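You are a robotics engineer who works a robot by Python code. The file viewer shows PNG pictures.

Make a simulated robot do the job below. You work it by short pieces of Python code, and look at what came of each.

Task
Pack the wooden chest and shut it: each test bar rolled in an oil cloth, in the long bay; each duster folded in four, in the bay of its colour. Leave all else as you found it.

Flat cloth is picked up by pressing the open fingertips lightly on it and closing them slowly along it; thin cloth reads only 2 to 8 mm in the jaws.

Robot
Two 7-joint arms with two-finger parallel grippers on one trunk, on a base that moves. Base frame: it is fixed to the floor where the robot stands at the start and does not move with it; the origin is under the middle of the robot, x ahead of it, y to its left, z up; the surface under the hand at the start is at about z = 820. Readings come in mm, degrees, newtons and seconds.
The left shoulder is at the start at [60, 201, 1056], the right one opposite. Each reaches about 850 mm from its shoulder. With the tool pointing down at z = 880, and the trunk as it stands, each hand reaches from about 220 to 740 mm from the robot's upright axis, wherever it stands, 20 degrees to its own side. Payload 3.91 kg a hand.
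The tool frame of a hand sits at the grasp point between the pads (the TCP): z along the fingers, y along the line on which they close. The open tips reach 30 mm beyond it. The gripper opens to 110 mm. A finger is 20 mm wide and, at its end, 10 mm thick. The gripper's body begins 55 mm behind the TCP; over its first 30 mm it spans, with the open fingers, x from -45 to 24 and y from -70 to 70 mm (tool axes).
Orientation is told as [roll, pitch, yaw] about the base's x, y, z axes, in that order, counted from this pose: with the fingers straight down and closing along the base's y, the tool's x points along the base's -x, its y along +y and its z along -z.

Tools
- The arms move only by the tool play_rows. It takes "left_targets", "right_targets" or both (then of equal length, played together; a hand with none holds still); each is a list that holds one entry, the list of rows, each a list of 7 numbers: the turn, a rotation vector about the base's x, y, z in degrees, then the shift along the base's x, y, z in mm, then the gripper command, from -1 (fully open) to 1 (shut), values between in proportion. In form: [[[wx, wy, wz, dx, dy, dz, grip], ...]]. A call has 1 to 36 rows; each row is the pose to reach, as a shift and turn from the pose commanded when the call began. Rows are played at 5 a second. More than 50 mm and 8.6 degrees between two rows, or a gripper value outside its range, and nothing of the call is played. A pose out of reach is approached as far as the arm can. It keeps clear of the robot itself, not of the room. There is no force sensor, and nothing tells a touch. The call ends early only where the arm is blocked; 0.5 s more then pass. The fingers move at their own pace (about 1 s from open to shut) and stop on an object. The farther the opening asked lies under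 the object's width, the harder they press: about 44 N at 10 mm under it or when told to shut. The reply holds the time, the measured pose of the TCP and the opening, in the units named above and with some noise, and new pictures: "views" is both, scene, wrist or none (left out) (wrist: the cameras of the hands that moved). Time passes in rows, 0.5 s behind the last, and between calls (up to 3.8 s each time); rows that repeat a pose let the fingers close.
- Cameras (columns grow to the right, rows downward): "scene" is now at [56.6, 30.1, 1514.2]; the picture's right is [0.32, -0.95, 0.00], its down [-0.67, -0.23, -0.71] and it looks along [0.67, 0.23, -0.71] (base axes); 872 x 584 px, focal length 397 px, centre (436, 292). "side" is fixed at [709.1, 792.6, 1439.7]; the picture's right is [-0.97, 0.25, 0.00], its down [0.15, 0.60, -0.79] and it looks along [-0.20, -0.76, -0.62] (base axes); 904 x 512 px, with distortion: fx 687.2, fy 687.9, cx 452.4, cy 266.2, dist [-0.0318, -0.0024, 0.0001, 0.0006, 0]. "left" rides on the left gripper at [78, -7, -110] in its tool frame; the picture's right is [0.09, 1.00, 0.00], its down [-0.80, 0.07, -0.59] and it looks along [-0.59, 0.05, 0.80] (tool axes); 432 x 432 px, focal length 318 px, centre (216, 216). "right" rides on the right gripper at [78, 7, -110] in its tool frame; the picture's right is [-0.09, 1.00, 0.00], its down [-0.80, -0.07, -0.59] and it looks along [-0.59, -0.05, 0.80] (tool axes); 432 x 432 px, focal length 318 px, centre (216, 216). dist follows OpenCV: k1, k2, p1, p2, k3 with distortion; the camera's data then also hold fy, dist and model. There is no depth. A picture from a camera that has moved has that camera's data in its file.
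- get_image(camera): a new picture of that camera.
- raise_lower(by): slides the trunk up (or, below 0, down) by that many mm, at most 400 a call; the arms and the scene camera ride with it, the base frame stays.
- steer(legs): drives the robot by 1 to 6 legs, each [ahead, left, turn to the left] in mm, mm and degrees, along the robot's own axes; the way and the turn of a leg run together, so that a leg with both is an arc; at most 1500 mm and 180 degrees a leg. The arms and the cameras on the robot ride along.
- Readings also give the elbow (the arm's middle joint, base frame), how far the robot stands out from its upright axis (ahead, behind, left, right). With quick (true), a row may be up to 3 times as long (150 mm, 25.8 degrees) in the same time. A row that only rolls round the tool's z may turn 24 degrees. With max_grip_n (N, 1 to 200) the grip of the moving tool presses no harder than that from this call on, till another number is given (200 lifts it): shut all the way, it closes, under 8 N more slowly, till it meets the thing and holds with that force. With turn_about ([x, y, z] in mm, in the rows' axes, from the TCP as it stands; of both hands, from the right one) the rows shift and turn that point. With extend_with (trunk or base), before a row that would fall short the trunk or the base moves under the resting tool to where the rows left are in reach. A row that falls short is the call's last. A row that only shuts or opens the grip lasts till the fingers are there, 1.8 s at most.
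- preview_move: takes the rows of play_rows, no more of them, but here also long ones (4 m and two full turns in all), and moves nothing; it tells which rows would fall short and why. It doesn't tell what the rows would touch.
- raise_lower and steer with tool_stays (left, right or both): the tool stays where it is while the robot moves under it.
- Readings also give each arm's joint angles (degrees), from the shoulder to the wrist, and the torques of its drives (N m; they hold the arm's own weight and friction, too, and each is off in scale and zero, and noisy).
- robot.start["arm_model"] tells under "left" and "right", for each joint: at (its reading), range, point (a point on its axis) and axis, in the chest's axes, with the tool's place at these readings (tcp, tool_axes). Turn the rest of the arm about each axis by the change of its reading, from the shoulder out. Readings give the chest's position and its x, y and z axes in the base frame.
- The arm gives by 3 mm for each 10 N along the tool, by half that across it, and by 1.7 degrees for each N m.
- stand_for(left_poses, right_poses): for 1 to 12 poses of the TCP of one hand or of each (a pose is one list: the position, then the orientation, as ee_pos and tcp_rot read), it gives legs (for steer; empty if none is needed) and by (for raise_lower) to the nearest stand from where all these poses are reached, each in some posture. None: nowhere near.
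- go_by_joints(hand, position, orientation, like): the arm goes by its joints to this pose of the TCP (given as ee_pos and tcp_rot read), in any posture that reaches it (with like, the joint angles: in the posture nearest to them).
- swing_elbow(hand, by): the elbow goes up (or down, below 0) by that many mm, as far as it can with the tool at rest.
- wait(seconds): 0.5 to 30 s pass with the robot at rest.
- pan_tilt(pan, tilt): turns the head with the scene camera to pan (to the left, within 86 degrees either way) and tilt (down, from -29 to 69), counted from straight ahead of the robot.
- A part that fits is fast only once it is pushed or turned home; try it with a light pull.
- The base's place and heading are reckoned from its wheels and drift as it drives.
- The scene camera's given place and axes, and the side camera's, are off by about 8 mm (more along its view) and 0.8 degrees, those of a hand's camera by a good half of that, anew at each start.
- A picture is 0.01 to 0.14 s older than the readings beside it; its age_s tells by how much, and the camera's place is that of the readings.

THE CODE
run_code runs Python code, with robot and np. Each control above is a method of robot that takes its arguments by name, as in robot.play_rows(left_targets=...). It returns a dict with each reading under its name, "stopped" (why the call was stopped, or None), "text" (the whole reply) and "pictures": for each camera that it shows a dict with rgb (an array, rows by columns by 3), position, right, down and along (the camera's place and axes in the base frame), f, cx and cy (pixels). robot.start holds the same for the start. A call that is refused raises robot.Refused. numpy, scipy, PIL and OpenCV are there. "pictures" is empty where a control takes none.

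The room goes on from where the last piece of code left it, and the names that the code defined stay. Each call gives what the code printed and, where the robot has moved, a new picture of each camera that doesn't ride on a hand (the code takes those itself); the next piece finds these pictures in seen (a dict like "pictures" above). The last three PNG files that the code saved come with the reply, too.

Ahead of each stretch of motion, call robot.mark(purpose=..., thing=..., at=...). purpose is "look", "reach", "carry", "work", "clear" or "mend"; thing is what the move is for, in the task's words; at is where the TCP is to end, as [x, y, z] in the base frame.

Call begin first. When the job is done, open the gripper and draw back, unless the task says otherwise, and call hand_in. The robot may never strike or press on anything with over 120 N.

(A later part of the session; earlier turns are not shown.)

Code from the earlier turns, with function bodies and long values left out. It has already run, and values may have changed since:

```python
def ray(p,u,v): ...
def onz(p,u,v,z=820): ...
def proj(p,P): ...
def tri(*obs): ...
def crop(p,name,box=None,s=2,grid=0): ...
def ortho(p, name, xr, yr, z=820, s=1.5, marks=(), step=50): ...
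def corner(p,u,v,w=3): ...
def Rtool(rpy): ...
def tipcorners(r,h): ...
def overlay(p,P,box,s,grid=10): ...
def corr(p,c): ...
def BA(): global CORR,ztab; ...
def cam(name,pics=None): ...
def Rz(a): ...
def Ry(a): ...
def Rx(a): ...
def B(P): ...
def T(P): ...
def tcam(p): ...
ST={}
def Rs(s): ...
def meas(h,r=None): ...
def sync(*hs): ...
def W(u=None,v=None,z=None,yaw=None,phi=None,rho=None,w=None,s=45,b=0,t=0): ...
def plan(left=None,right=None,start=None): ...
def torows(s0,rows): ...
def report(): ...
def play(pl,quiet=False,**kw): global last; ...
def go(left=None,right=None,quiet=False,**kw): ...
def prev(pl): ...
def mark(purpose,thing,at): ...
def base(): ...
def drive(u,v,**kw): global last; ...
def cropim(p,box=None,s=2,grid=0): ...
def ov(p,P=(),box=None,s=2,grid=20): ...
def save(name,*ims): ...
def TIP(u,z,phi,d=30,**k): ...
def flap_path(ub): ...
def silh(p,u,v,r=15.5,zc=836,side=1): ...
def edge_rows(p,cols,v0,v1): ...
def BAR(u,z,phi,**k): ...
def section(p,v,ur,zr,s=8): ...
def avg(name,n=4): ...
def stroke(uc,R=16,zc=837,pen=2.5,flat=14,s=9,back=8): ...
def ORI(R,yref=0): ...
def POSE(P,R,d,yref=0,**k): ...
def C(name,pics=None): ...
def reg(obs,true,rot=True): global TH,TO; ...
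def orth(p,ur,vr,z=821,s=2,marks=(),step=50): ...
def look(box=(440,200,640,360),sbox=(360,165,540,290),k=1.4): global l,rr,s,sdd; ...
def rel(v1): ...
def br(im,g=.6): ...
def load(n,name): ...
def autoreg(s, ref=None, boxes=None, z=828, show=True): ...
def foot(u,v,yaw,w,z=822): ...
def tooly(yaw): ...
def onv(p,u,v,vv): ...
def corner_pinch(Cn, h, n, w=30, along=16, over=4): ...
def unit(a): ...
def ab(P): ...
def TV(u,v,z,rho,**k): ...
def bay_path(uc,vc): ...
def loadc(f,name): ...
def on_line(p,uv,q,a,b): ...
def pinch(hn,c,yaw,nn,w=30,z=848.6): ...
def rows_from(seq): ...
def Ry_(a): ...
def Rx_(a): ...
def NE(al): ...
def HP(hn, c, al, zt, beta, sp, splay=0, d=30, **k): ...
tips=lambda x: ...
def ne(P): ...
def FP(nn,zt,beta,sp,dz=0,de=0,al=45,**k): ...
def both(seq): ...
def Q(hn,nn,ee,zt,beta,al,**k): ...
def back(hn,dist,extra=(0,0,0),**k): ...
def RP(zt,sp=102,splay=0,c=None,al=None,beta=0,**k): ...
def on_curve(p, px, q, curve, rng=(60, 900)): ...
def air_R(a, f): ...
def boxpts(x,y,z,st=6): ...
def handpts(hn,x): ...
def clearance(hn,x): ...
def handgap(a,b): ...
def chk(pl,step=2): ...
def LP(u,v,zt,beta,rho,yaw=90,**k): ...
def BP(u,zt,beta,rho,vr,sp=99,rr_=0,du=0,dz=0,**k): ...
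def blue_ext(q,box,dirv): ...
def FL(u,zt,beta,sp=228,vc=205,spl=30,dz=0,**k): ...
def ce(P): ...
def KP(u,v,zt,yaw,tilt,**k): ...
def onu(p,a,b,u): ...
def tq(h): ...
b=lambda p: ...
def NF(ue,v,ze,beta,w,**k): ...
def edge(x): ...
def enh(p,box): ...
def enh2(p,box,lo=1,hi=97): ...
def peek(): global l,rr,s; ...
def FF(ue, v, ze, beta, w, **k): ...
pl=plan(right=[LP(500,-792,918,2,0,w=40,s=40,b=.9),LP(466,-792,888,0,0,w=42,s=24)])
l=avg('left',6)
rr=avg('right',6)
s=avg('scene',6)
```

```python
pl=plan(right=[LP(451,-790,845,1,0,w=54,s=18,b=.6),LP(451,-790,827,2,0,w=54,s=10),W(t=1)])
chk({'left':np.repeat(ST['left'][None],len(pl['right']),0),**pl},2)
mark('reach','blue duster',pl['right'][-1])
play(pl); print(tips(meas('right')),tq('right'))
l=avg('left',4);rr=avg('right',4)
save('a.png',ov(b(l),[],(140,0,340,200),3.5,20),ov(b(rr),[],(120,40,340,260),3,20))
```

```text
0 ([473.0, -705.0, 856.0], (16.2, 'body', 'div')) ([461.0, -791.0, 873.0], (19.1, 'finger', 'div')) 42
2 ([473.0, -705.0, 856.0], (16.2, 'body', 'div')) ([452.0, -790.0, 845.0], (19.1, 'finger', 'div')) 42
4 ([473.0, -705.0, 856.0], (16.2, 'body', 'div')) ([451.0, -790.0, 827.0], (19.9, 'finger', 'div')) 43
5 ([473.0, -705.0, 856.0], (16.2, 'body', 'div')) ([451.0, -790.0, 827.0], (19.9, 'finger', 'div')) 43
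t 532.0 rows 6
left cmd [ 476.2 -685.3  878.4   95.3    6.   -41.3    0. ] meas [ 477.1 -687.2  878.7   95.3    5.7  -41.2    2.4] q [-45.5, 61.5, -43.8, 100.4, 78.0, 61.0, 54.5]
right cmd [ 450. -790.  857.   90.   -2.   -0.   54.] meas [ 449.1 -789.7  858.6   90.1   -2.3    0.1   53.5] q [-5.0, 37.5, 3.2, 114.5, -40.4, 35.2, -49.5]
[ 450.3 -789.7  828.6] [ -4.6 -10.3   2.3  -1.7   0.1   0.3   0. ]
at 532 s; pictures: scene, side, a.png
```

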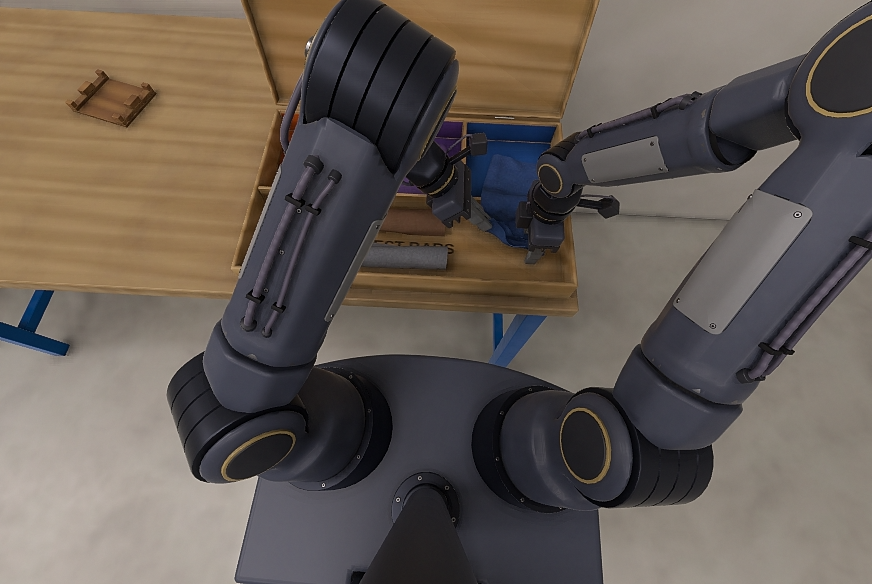

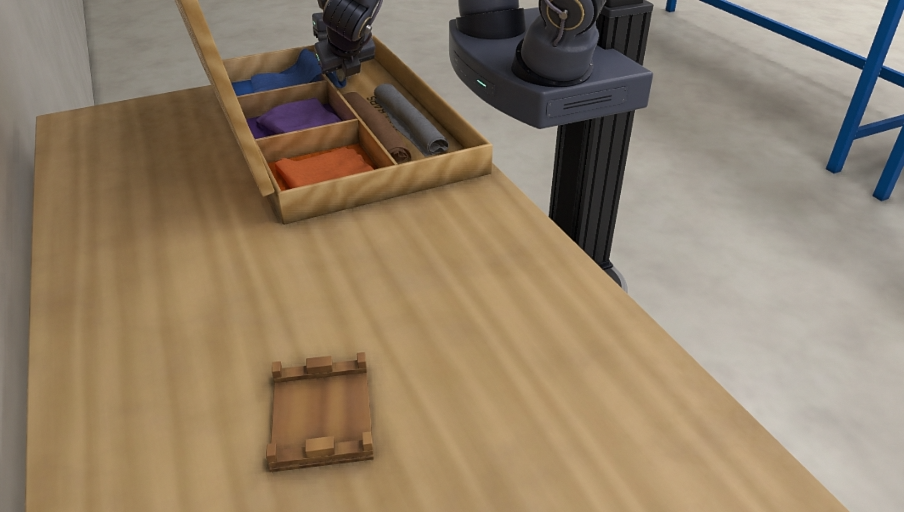

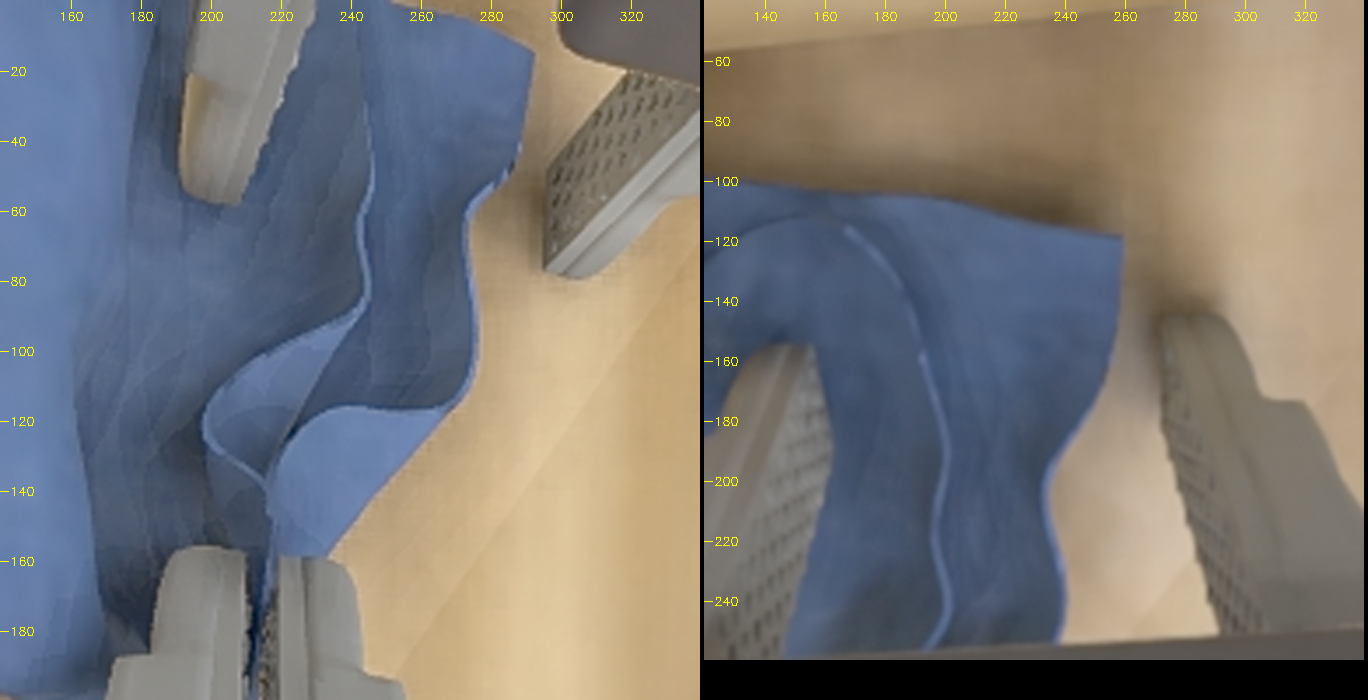

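```python
pl=plan(right=[LP(463,-790,827.2,3.2,0,w=30,t=4),LP(473,-790,827.6,5,0,w=10,t=4),LP(476.5,-790,828.5,5,0,w=0,t=2),W(t=1)])
mark('work','blue duster',pl['right'][-1])
play(pl); print(tips(meas('right')))
l=avg('left',4);rr=avg('right',4)
save('a.png',ov(b(l),[],(140,0,340,200),3.5,20),ov(b(rr),[],(120,40,340,260),3,20))
```

```text
t 534.2 rows 11
left cmd [ 476.2 -685.3  878.4   95.3    6.   -41.3    0. ] meas [ 477.2 -687.2  878.5   95.2    5.7  -41.2    2.4] q [-45.5, 61.5, -43.8, 100.4, 78.0, 61.0, 54.5]
right cmd [ 473.9 -790.   858.4   90.    -5.    -0.     0. ] meas [ 474.2 -790.4  859.1   90.1   -5.1    0.2    2.9] q [-4.9, 38.4, 2.9, 111.5, -41.4, 34.2, -49.9]
[ 476.9 -790.3  829.2]
at 534 s; pictures: scene, side, a.png
```

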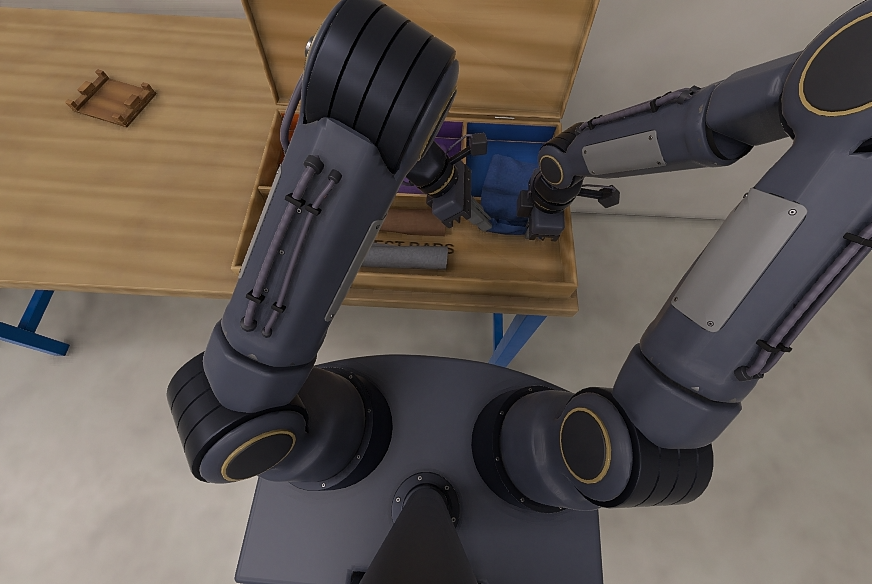

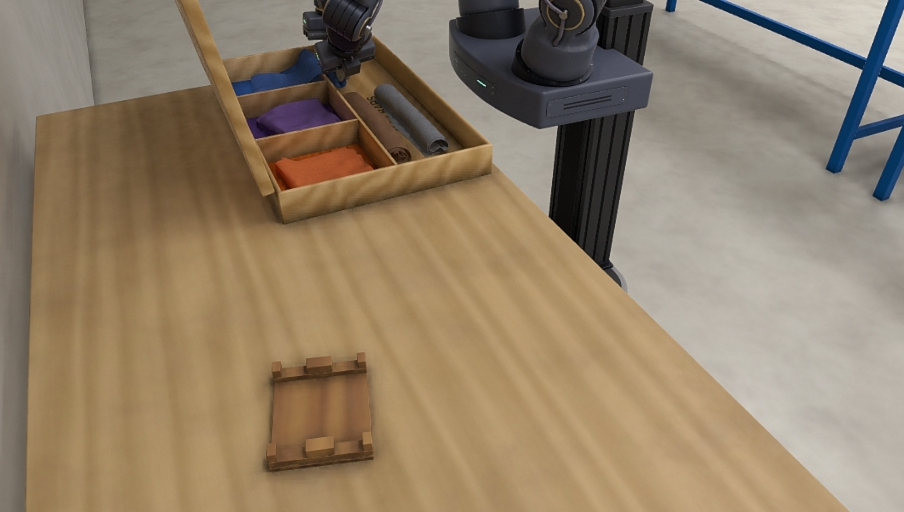

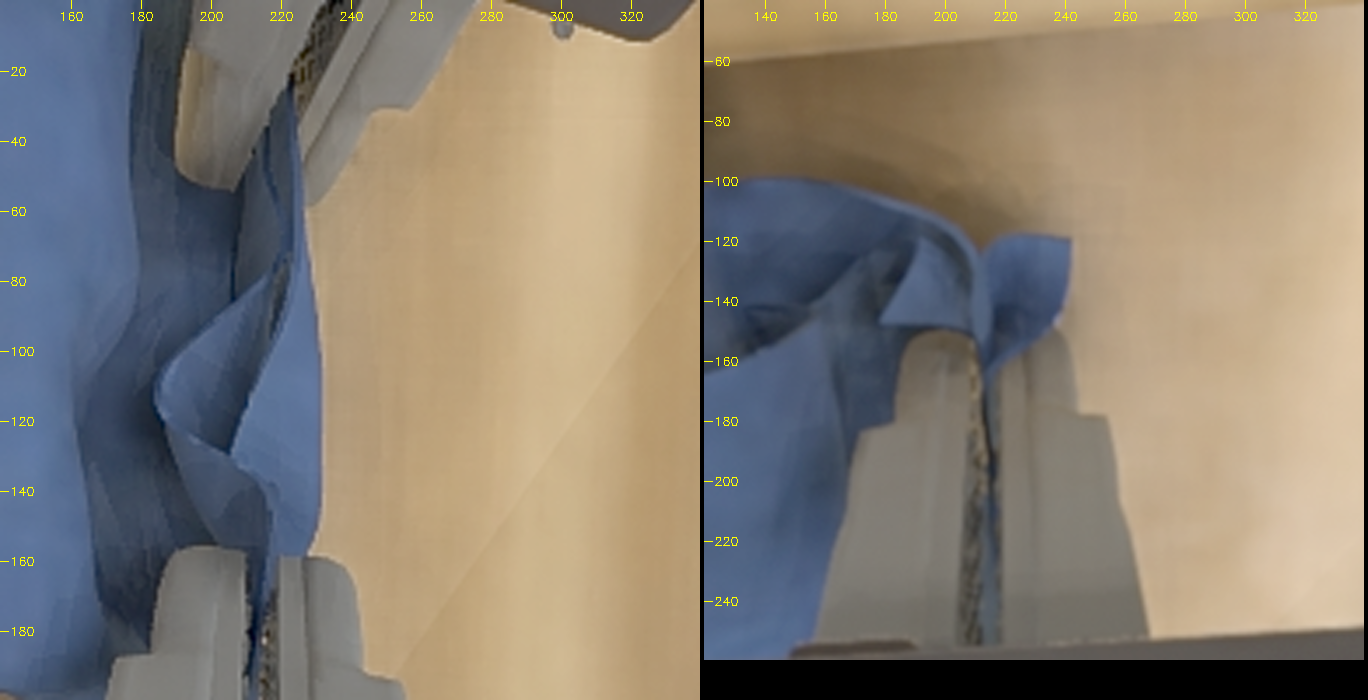

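```python
seq=[BP(478,872,2,-46,-791,sp=85,dz=22,s=18,b=.8),
     BP(500,920,2,-54,-793,sp=85,dz=18,s=24,b=.9),
     BP(548,938,2,-58,-797,sp=85,dz=16,s=24,b=.9),
     BP(596,912,0,-54,-800,sp=85,dz=18,s=22,b=.9),
     BP(619,870,-3,-46,-802,sp=85,dz=20,s=18,b=.8),
     BP(621,842,-5,-41,-803,sp=85,dz=18,du=4,s=12)]
pl=both(seq); chk(pl,2); prev(pl)
mark('work','blue duster',pl['right'][-1])
play(pl)
l=avg('left',4);rr=avg('right',4);s=avg('scene',6)
save('a.png',ov(b(l),[],(100,0,432,260),2.2,20),ov(b(rr),[],(100,40,432,260),2.2,20))
save('c.png',ov(b(s),[],(450,110,590,230),6,10))
```

```text
0 ([475.0, -705.0, 871.0], (20.4, 'finger', 'div')) ([477.0, -790.0, 846.0], (20.1, 'finger', 'div')) 46
2 ([483.0, -706.0, 903.0], (27.8, 'finger', 'div')) ([483.0, -791.0, 882.0], (19.8, 'finger', 'div')) 60
4 ([506.0, -709.0, 937.0], (54.1, 'finger', 'div')) ([506.0, -793.0, 919.0], (44.3, 'finger', 'div')) 68
6 ([546.0, -712.0, 950.0], (67.5, 'finger', 'div')) ([546.0, -797.0, 934.0], (59.7, 'finger', 'div')) 69
8 ([583.0, -714.0, 936.0], (70.5, 'finger', 'd2')) ([583.0, -799.0, 918.0], (55.7, 'finger', 'right')) 68
10 ([607.0, -716.0, 911.0], (45.2, 'body', 'lid')) ([607.0, -801.0, 892.0], (37.7, 'finger', 'right')) 66
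12 ([620.0, -717.0, 884.0], (27.4, 'body', 'lid')) ([619.0, -802.0, 864.0], (29.5, 'body', 'lid')) 52
14 ([625.0, -718.0, 860.0], (17.7, 'body', 'lid')) ([621.0, -803.0, 842.0], (21.4, 'body', 'lid')) 41
every row is in reach
t 537.7 rows 15
left cmd [ 627.  -698.3  882.6   93.3    3.8  -41.1    0. ] meas [ 626.5 -698.8  881.5   93.3    3.4  -41.2    2.4] q [-32.8, 74.7, -45.8, 62.7, 73.0, 70.5, 71.4]
right cmd [ 623.6 -803.   871.9   90.     5.    -0.     0. ] meas [ 622.9 -804.7  871.5   90.     5.     0.     2.7] q [0.0, 58.5, 8.8, 64.3, -29.5, 67.6, -71.7]
at 538 s; pictures: scene, side, a.png, c.png
```

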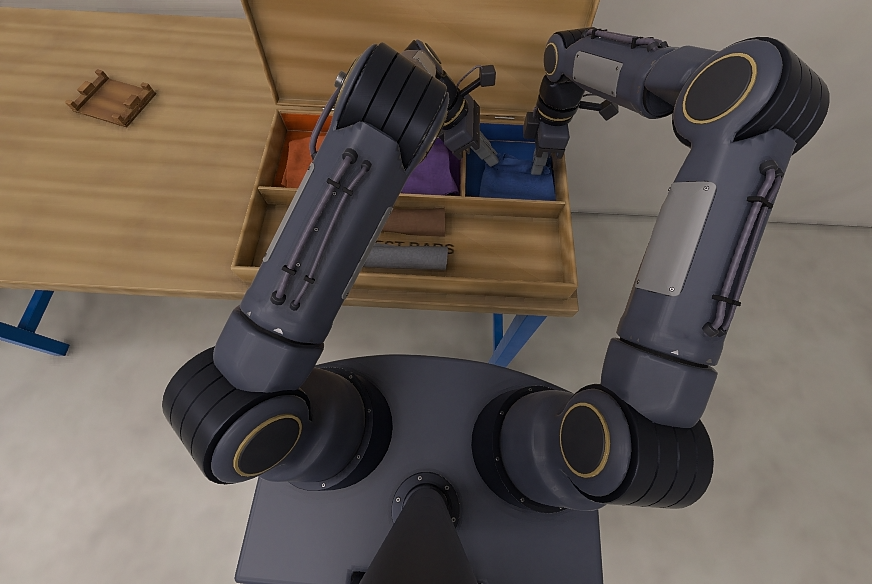

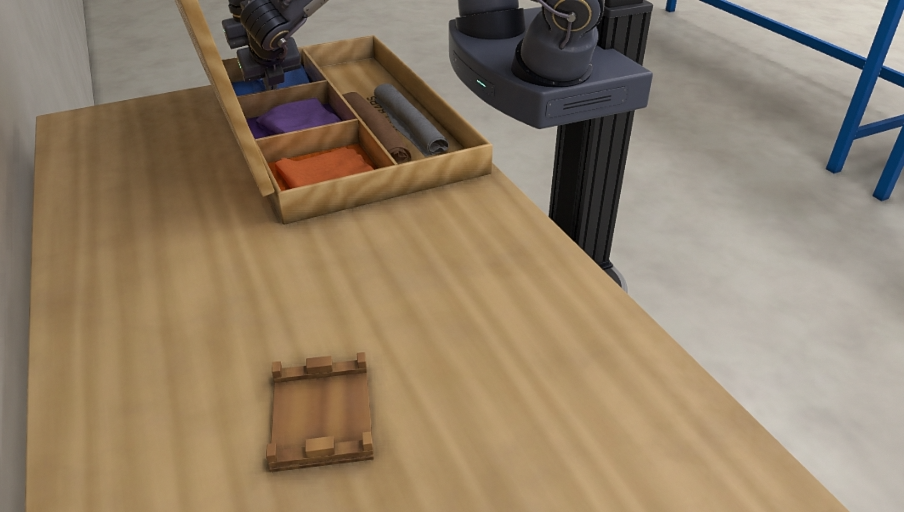

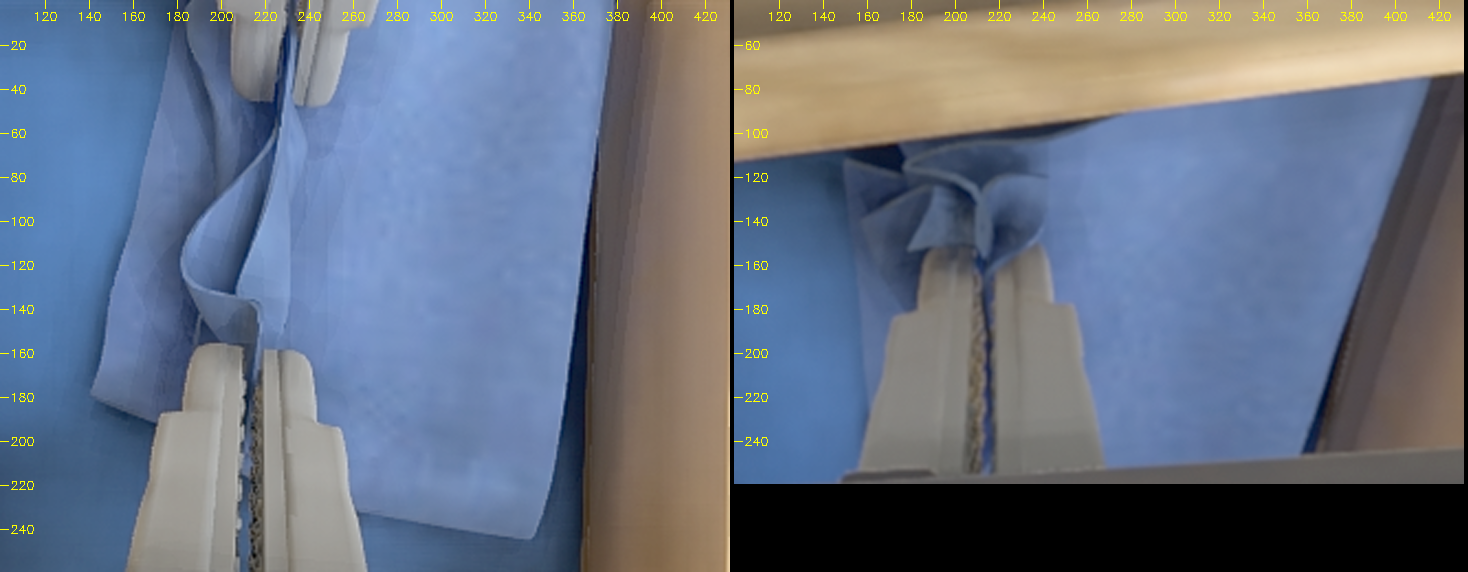

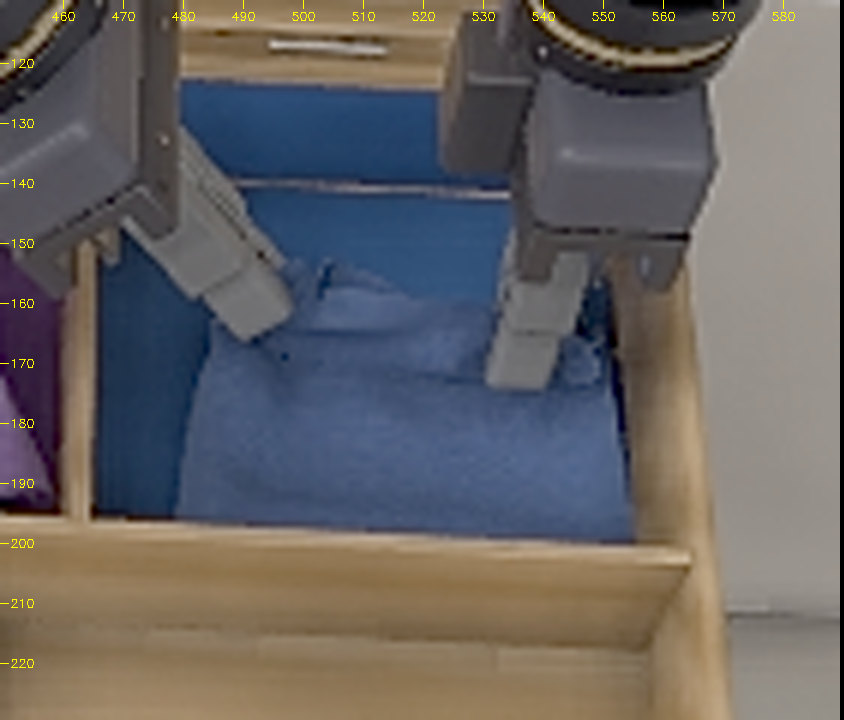

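```python
pl=plan(left=[LP(633,-718,851,0,-41,t=2),LP(645,-718,852,8,-41,w=26,t=3)],right=[LP(622,-803,838,-2,0,t=2),NF(611,-803,837,6,32,t=3)])
chk(pl,1)
mark('clear','blue duster',pl['right'][-1])
play(pl)
l=avg('left',4);rr=avg('right',4);s=avg('scene',6)
save('a.png',ov(b(l),[],(100,0,432,260),2.2,20),ov(b(rr),[],(100,80,320,260),3.4,20))
save('c.png',ov(b(s),[],(450,110,590,230),6,10))
```

```text
0 ([629.0, -718.0, 855.0], (15.4, 'body', 'lid')) ([621.0, -803.0, 840.0], (23.0, 'body', 'lid')) 41
1 ([633.0, -718.0, 851.0], (13.3, 'body', 'lid')) ([622.0, -803.0, 838.0], (24.6, 'body', 'lid')) 41
2 ([637.0, -718.0, 851.0], (12.2, 'body', 'lid')) ([627.0, -803.0, 839.0], (24.2, 'body', 'lid')) 41
3 ([641.0, -718.0, 852.0], (11.2, 'body', 'lid')) ([632.0, -803.0, 839.0], (23.9, 'body', 'lid')) 41
4 ([645.0, -718.0, 852.0], (10.4, 'body', 'lid')) ([637.0, -803.0, 840.0], (23.7, 'body', 'lid')) 41
t 539.7 rows 5
left cmd [ 641.8 -698.3  874.4   84.7   -6.   -41.3   26. ] meas [ 641.9 -698.   873.3   84.9   -5.9  -41.2   26.4] q [-34.5, 73.7, -45.3, 68.3, 79.0, 60.0, 57.6]
right cmd [ 633.7 -803.   869.6   90.    -6.    -0.    32. ] meas [ 633.4 -803.3  869.1   90.1   -6.3   -0.1   31.6] q [0.4, 54.5, 8.8, 73.9, -35.7, 52.4, -65.9]
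at 540 s; pictures: scene, side, a.png, c.png
```

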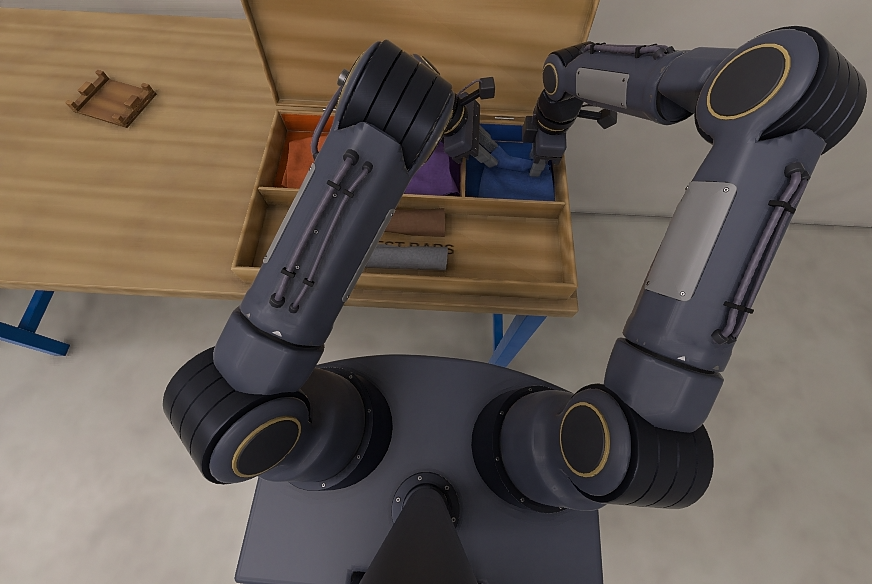

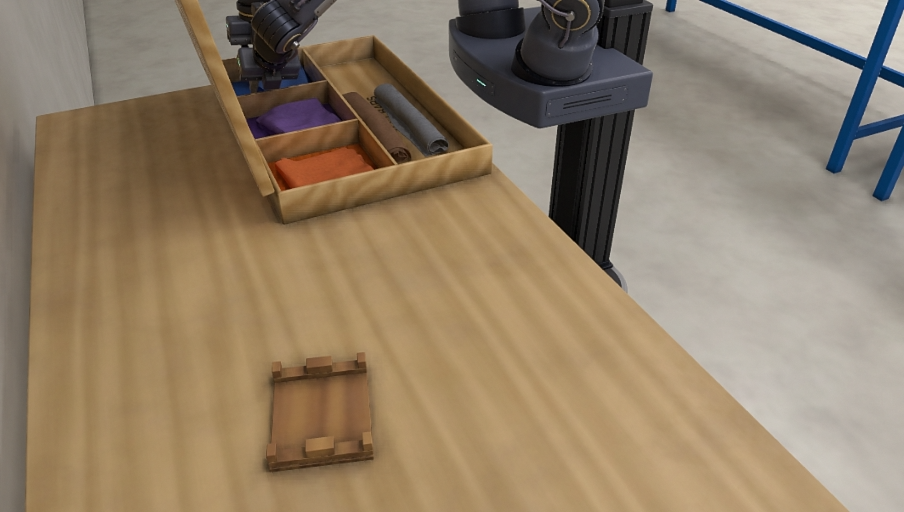

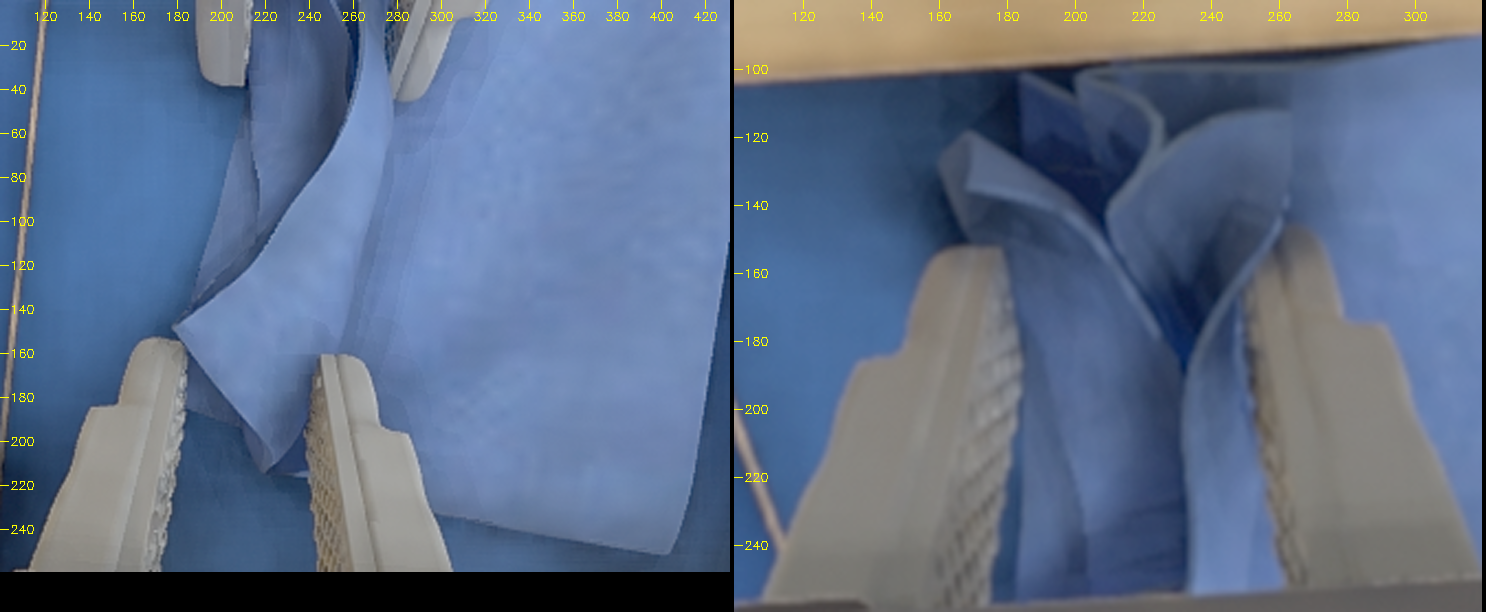

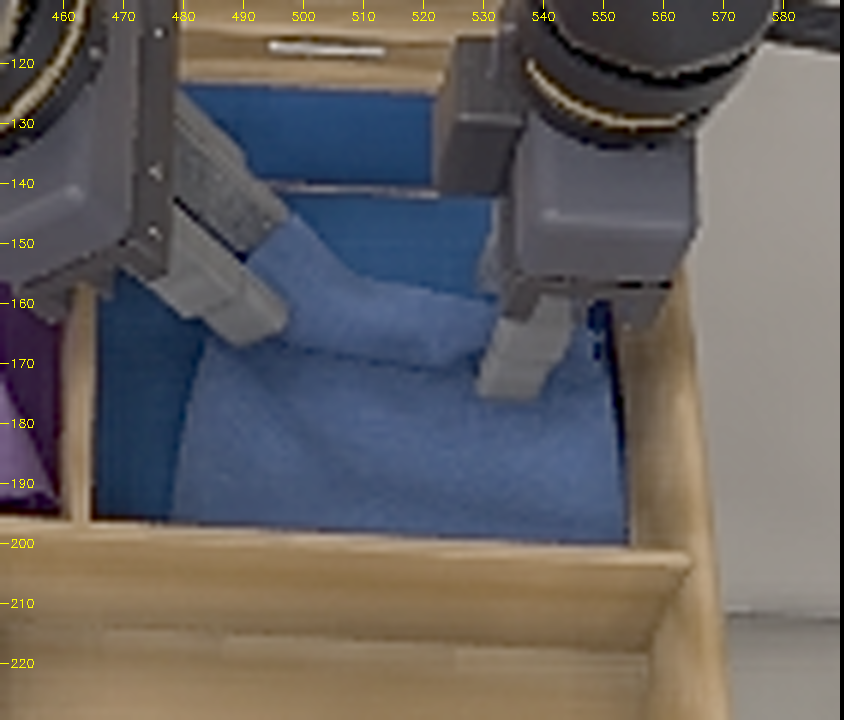

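```python
pl=plan(left=[LP(650,-700,880,14,-41,s=14,b=.8),LP(625,-650,945,12,-38,s=26)],
        right=[NF(640,-803,838,20,26,s=8,b=.5),NF(622,-788,905,16,30,s=26)])
chk(pl,1)
```

```text
0 ([647.0, -711.0, 863.0], (13.0, 'body', 'lid')) ([647.0, -803.0, 842.0], (24.2, 'body', 'lid')) 49
1 ([648.0, -703.0, 875.0], (16.2, 'body', 'lid')) ([656.0, -803.0, 846.0], (22.5, 'finger', 'back')) 55
2 ([646.0, -692.0, 890.0], (20.5, 'finger', 'd2')) ([658.0, -801.0, 856.0], (20.4, 'finger', 'back')) 63
3 ([639.0, -679.0, 908.0], (23.6, 'finger', 'd2')) ([655.0, -797.0, 874.0], (24.2, 'finger', 'back')) 71
4 ([632.0, -664.0, 926.0], (39.9, 'finger', 'd2')) ([650.0, -792.0, 893.0], (36.8, 'finger', 'back')) 78
5 ([625.0, -650.0, 945.0], (51.0, 'body', 'lid')) ([646.0, -788.0, 912.0], (44.2, 'body', 'lid')) 86
at 540 s; pictures: none, as the robot has not moved
```

```python
pl=plan(left=[LP(650,-700,880,14,-41,s=10),LP(630,-655,940,10,-39,s=30,b=.9),LP(600,-530,975,2,-37,w=60,s=40)],
        right=[NF(644,-803,838,21,24,s=8),NF(630,-796,890,18,30,s=26,b=.9),NF(590,-770,950,10,60,s=26)])
chk(pl,2); prev(pl)
mark('clear','blue duster',pl['right'][-1])
play(pl)
l=avg('left',6);rr=avg('right',6);s=avg('scene',6);sdd=avg('side',6)
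save('a.png',ov(b(l),[],(60,0,380,260),2.4,20),ov(b(rr),[],(60,0,380,260),2.4,20))
save('c.png',ov(b(s),[],(350,100,590,230),4,10),ov(b(sdd),[],(220,40,400,200),3.3,20))
```

```text
0 ([646.0, -714.0, 859.0], (12.0, 'body', 'lid')) ([644.0, -803.0, 841.0], (23.7, 'body', 'lid')) 46
2 ([649.0, -705.0, 873.0], (15.4, 'body', 'lid')) ([658.0, -803.0, 844.0], (21.4, 'finger', 'back')) 54
4 ([642.0, -683.0, 903.0], (22.2, 'finger', 'd2')) ([660.0, -800.0, 866.0], (18.8, 'finger', 'back')) 71
6 ([627.0, -639.0, 942.0], (44.8, 'body', 'lid')) ([651.0, -792.0, 904.0], (40.1, 'body', 'lid')) 104
8 ([609.0, -567.0, 965.0], (60.6, 'body', 'lid')) ([637.0, -778.0, 939.0], (51.1, 'body', 'lid')) 157
9 ([600.0, -530.0, 975.0], (68.5, 'body', 'lid')) ([629.0, -770.0, 957.0], (56.7, 'body', 'lid')) 185
every row is in reach
t 542.2 rows 10
left cmd [ 599.2 -511.9  998.9   88.8   -1.6  -37.    60. ] meas [ 599.6 -512.   999.7   88.6   -1.7  -37.1   59.4] q [-31.2, 52.5, -58.6, 78.0, 61.2, 80.4, 57.2]
right cmd [ 624.2 -770.   986.5   90.   -10.    -0.    60. ] meas [ 623.6 -771.   987.    90.   -10.3   -0.1   59.6] q [-6.4, 43.3, 10.6, 74.7, -33.4, 61.1, -63.3]
at 542 s; pictures: scene, side, a.png, c.png
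```

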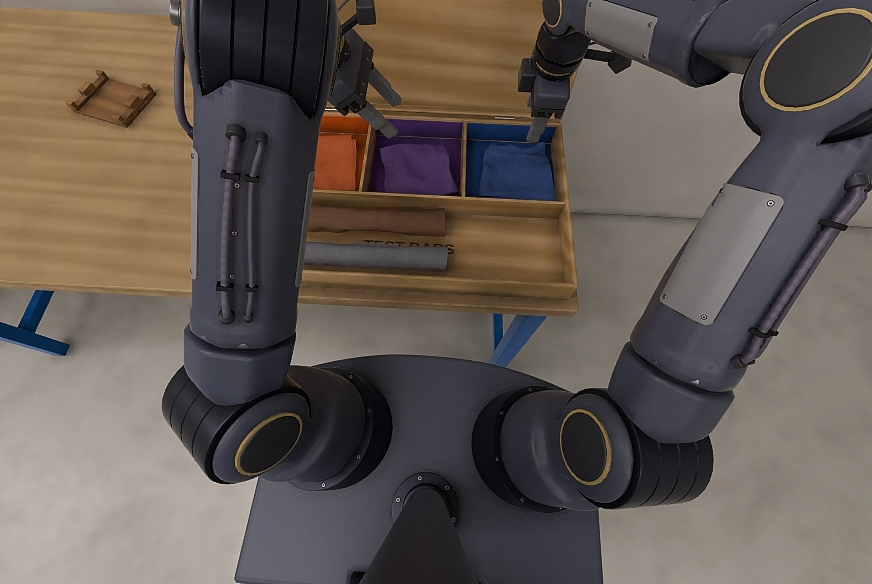

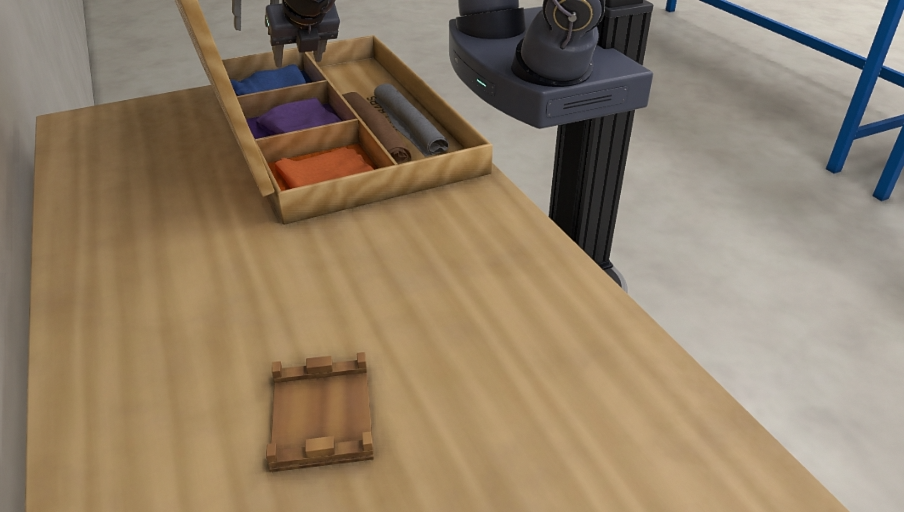

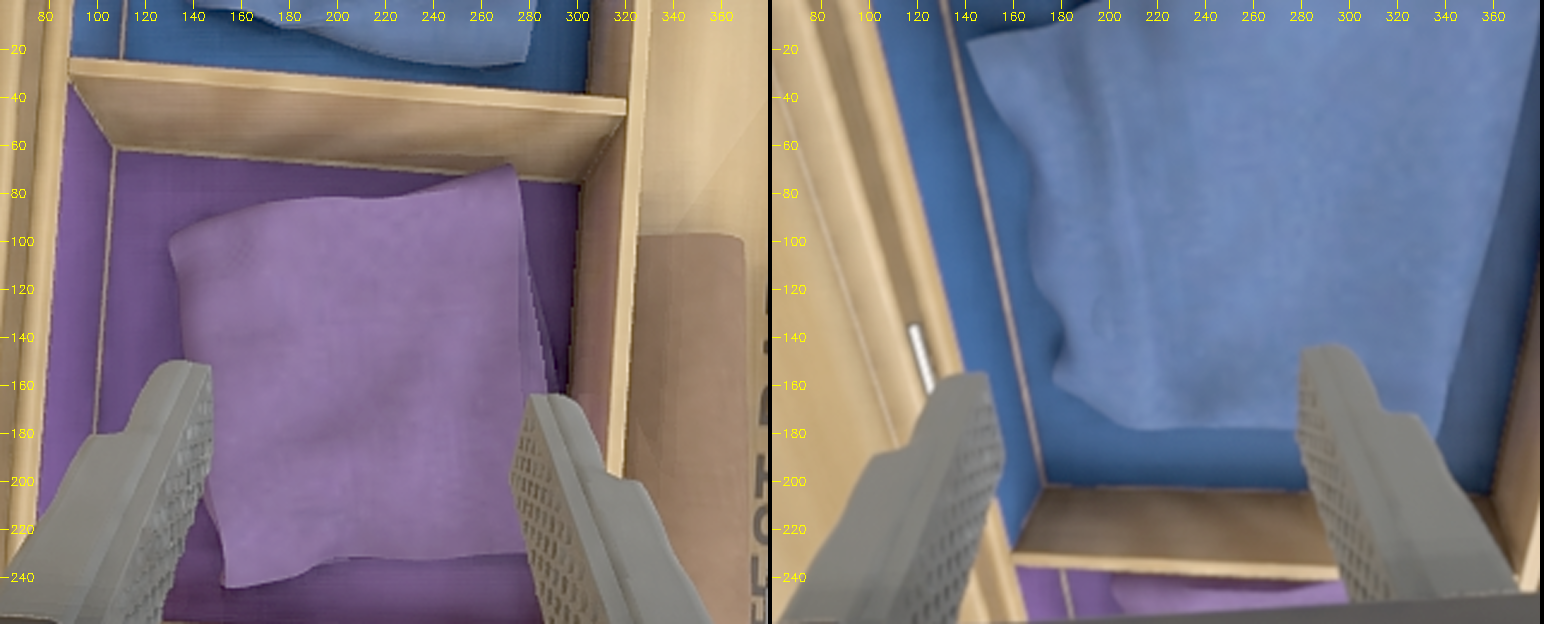

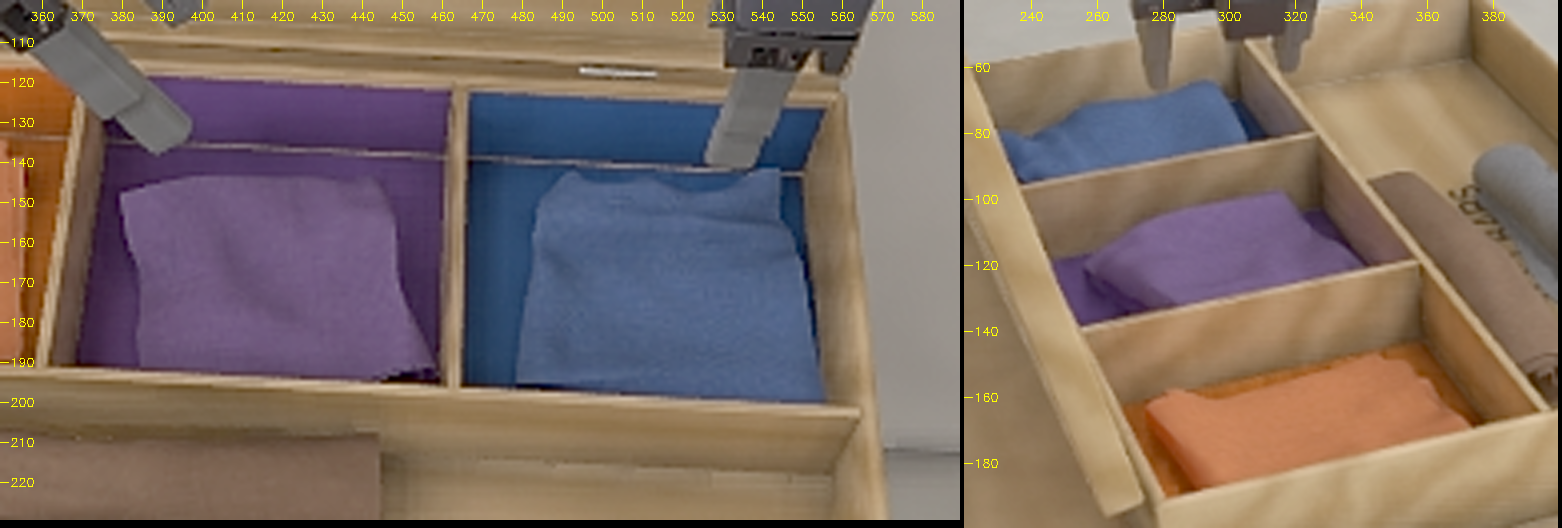

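```python
print('blue corner',tri((s,544,141.5),(rr,141,17)),'K1',tri((s,491.5,142),(rr,177,159)),'crease L',tri((l,278,26),(rr,335,185)))
print('purple', tri((l,130,98),(s,444,144)), tri((l,273,68),(s,459,192)), tri((l,153,244),(s,379.5,148.5)))
save('a.png',orth(b(l),(500,720),(-680,-450),838,3.4),orth(b(rr),(500,720),(-860,-650),838,3.4))
save('b.png',ov(enh2(l,(130,80,280,240),1,99),[],(110,50,320,260),4,20),ov(enh2(sdd,(255,95,340,135),1,90),[],(245,85,350,145),7,10))
```

```text
blue corner (array([ 699.6, -826.8,  839.7]), [0.5, 0.5]) K1 (array([ 691.8, -715.6,  837.7]), [0.2, 0.2]) crease L (array([ 551.3, -691.7,  838.6]), [0.1, 0.1])
purple (array([ 681.7, -615.7,  835. ]), [0.3, 0.3]) (array([ 553.8, -650.8,  843. ]), [0.4, 0.4]) (array([ 648.3, -484.4,  846.7]), [0.4, 0.4])
at 542 s; pictures: a.png, b.png
```

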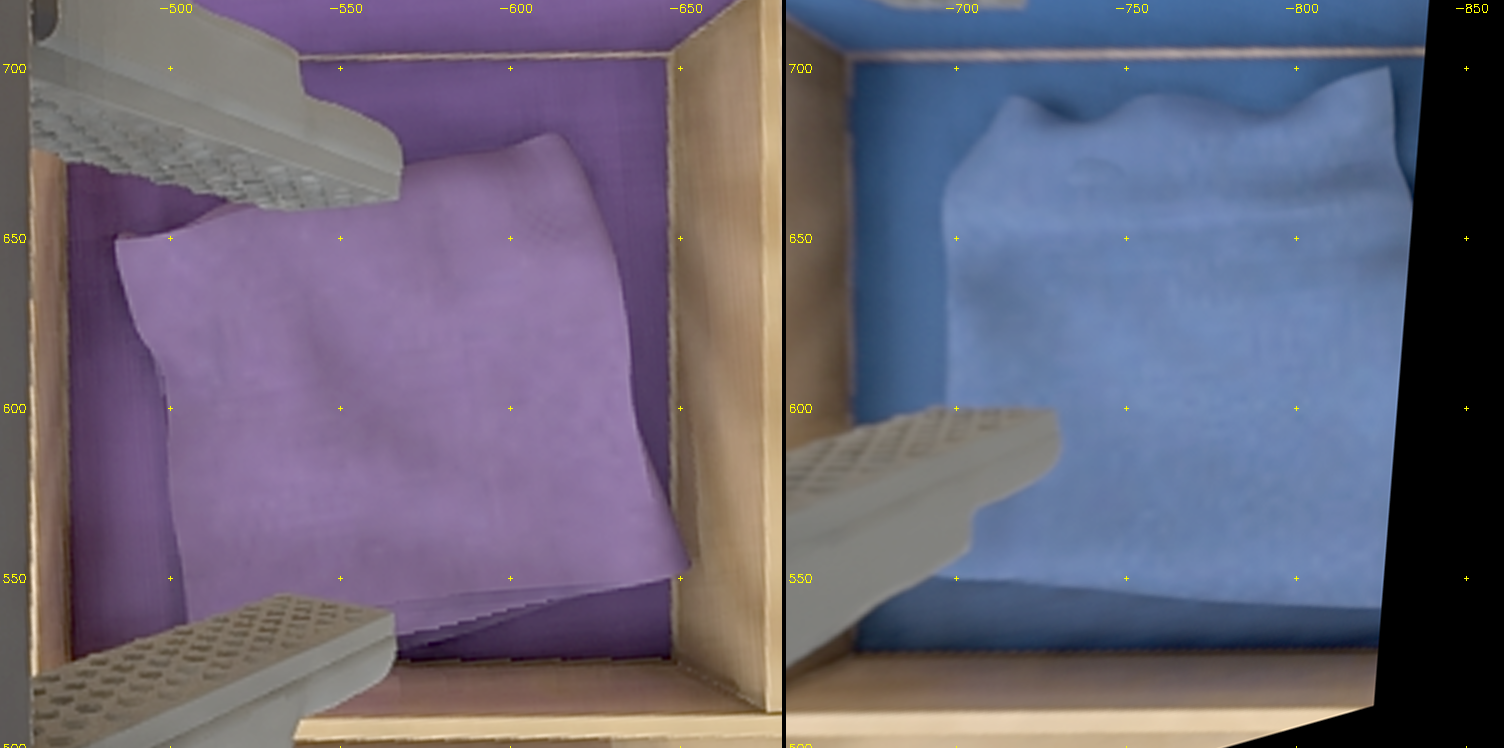

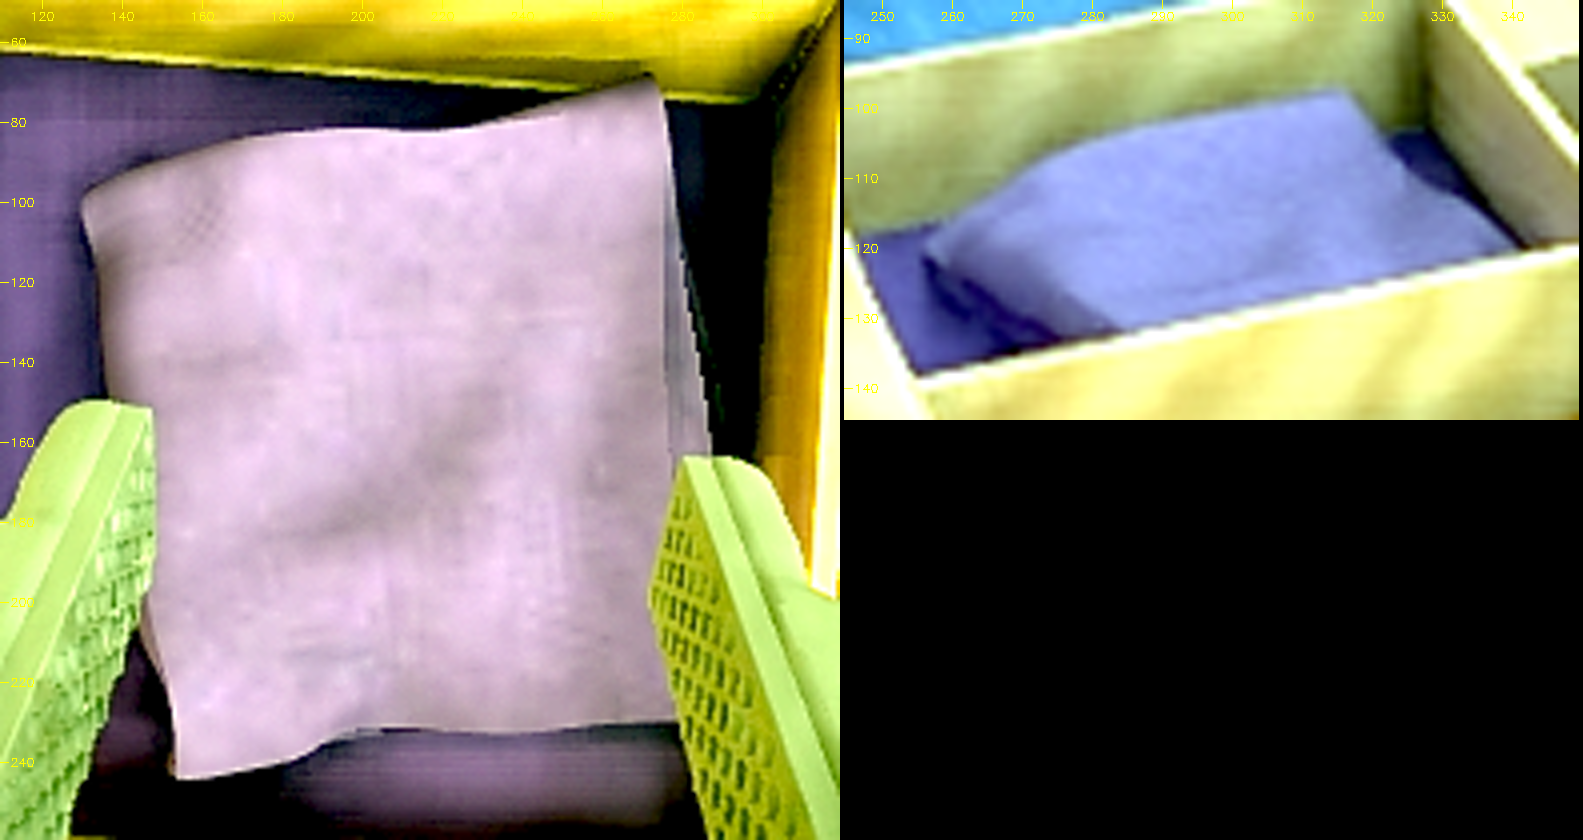

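```python
pl=plan(right=[LP(664,-808,900,12,0,yaw=0,w=36,s=30)])
chk({'left':np.repeat(ST['left'][None],len(pl['right']),0),**pl},2); prev(pl)
mark('mend','blue duster',pl['right'][-1])
play(pl)
rr=avg('right',8)
save('a.png',ov(b(rr),[],(40,0,400,270),3,20))
save('b.png',ov(enh2(rr,(120,20,300,150),1,97),[],(150,0,330,200),5,10),orth(b(rr),(500,720),(-860,-650),835,3.4))
```

```text
0 ([600.0, -530.0, 975.0], (68.5, 'body', 'lid')) ([633.0, -773.0, 952.0], (50.5, 'body', 'lid')) 188
2 ([600.0, -530.0, 975.0], (68.5, 'body', 'lid')) ([639.0, -780.0, 941.0], (42.5, 'body', 'lid')) 195
4 ([600.0, -530.0, 975.0], (68.5, 'body', 'lid')) ([645.0, -787.0, 931.0], (40.0, 'body', 'lid')) 189
6 ([600.0, -530.0, 975.0], (68.5, 'body', 'lid')) ([651.0, -794.0, 921.0], (42.7, 'body', 'lid')) 186
8 ([600.0, -530.0, 975.0], (68.5, 'body', 'lid')) ([658.0, -801.0, 910.0], (36.8, 'finger', 'right')) 190
10 ([600.0, -530.0, 975.0], (68.5, 'body', 'lid')) ([664.0, -808.0, 900.0], (24.3, 'finger', 'right')) 200
every row is in reach
t 544.9 rows 11
left cmd [ 599.2 -511.9  998.9   88.8   -1.6  -37.    60. ] meas [ 599.6 -512.2  999.5   88.6   -1.7  -37.1   59.4] q [-31.2, 52.5, -58.6, 78.0, 61.2, 80.3, 57.2]
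right cmd [ 657.8 -808.   929.3    0.   -12.    -0.    36. ] meas [ 658.7 -809.1  929.5   -0.   -11.9   -0.1   35.6] q [-11.2, 49.7, -9.0, 71.1, -17.9, 50.4, 12.7]
at 545 s; pictures: scene, side, a.png, b.png
```

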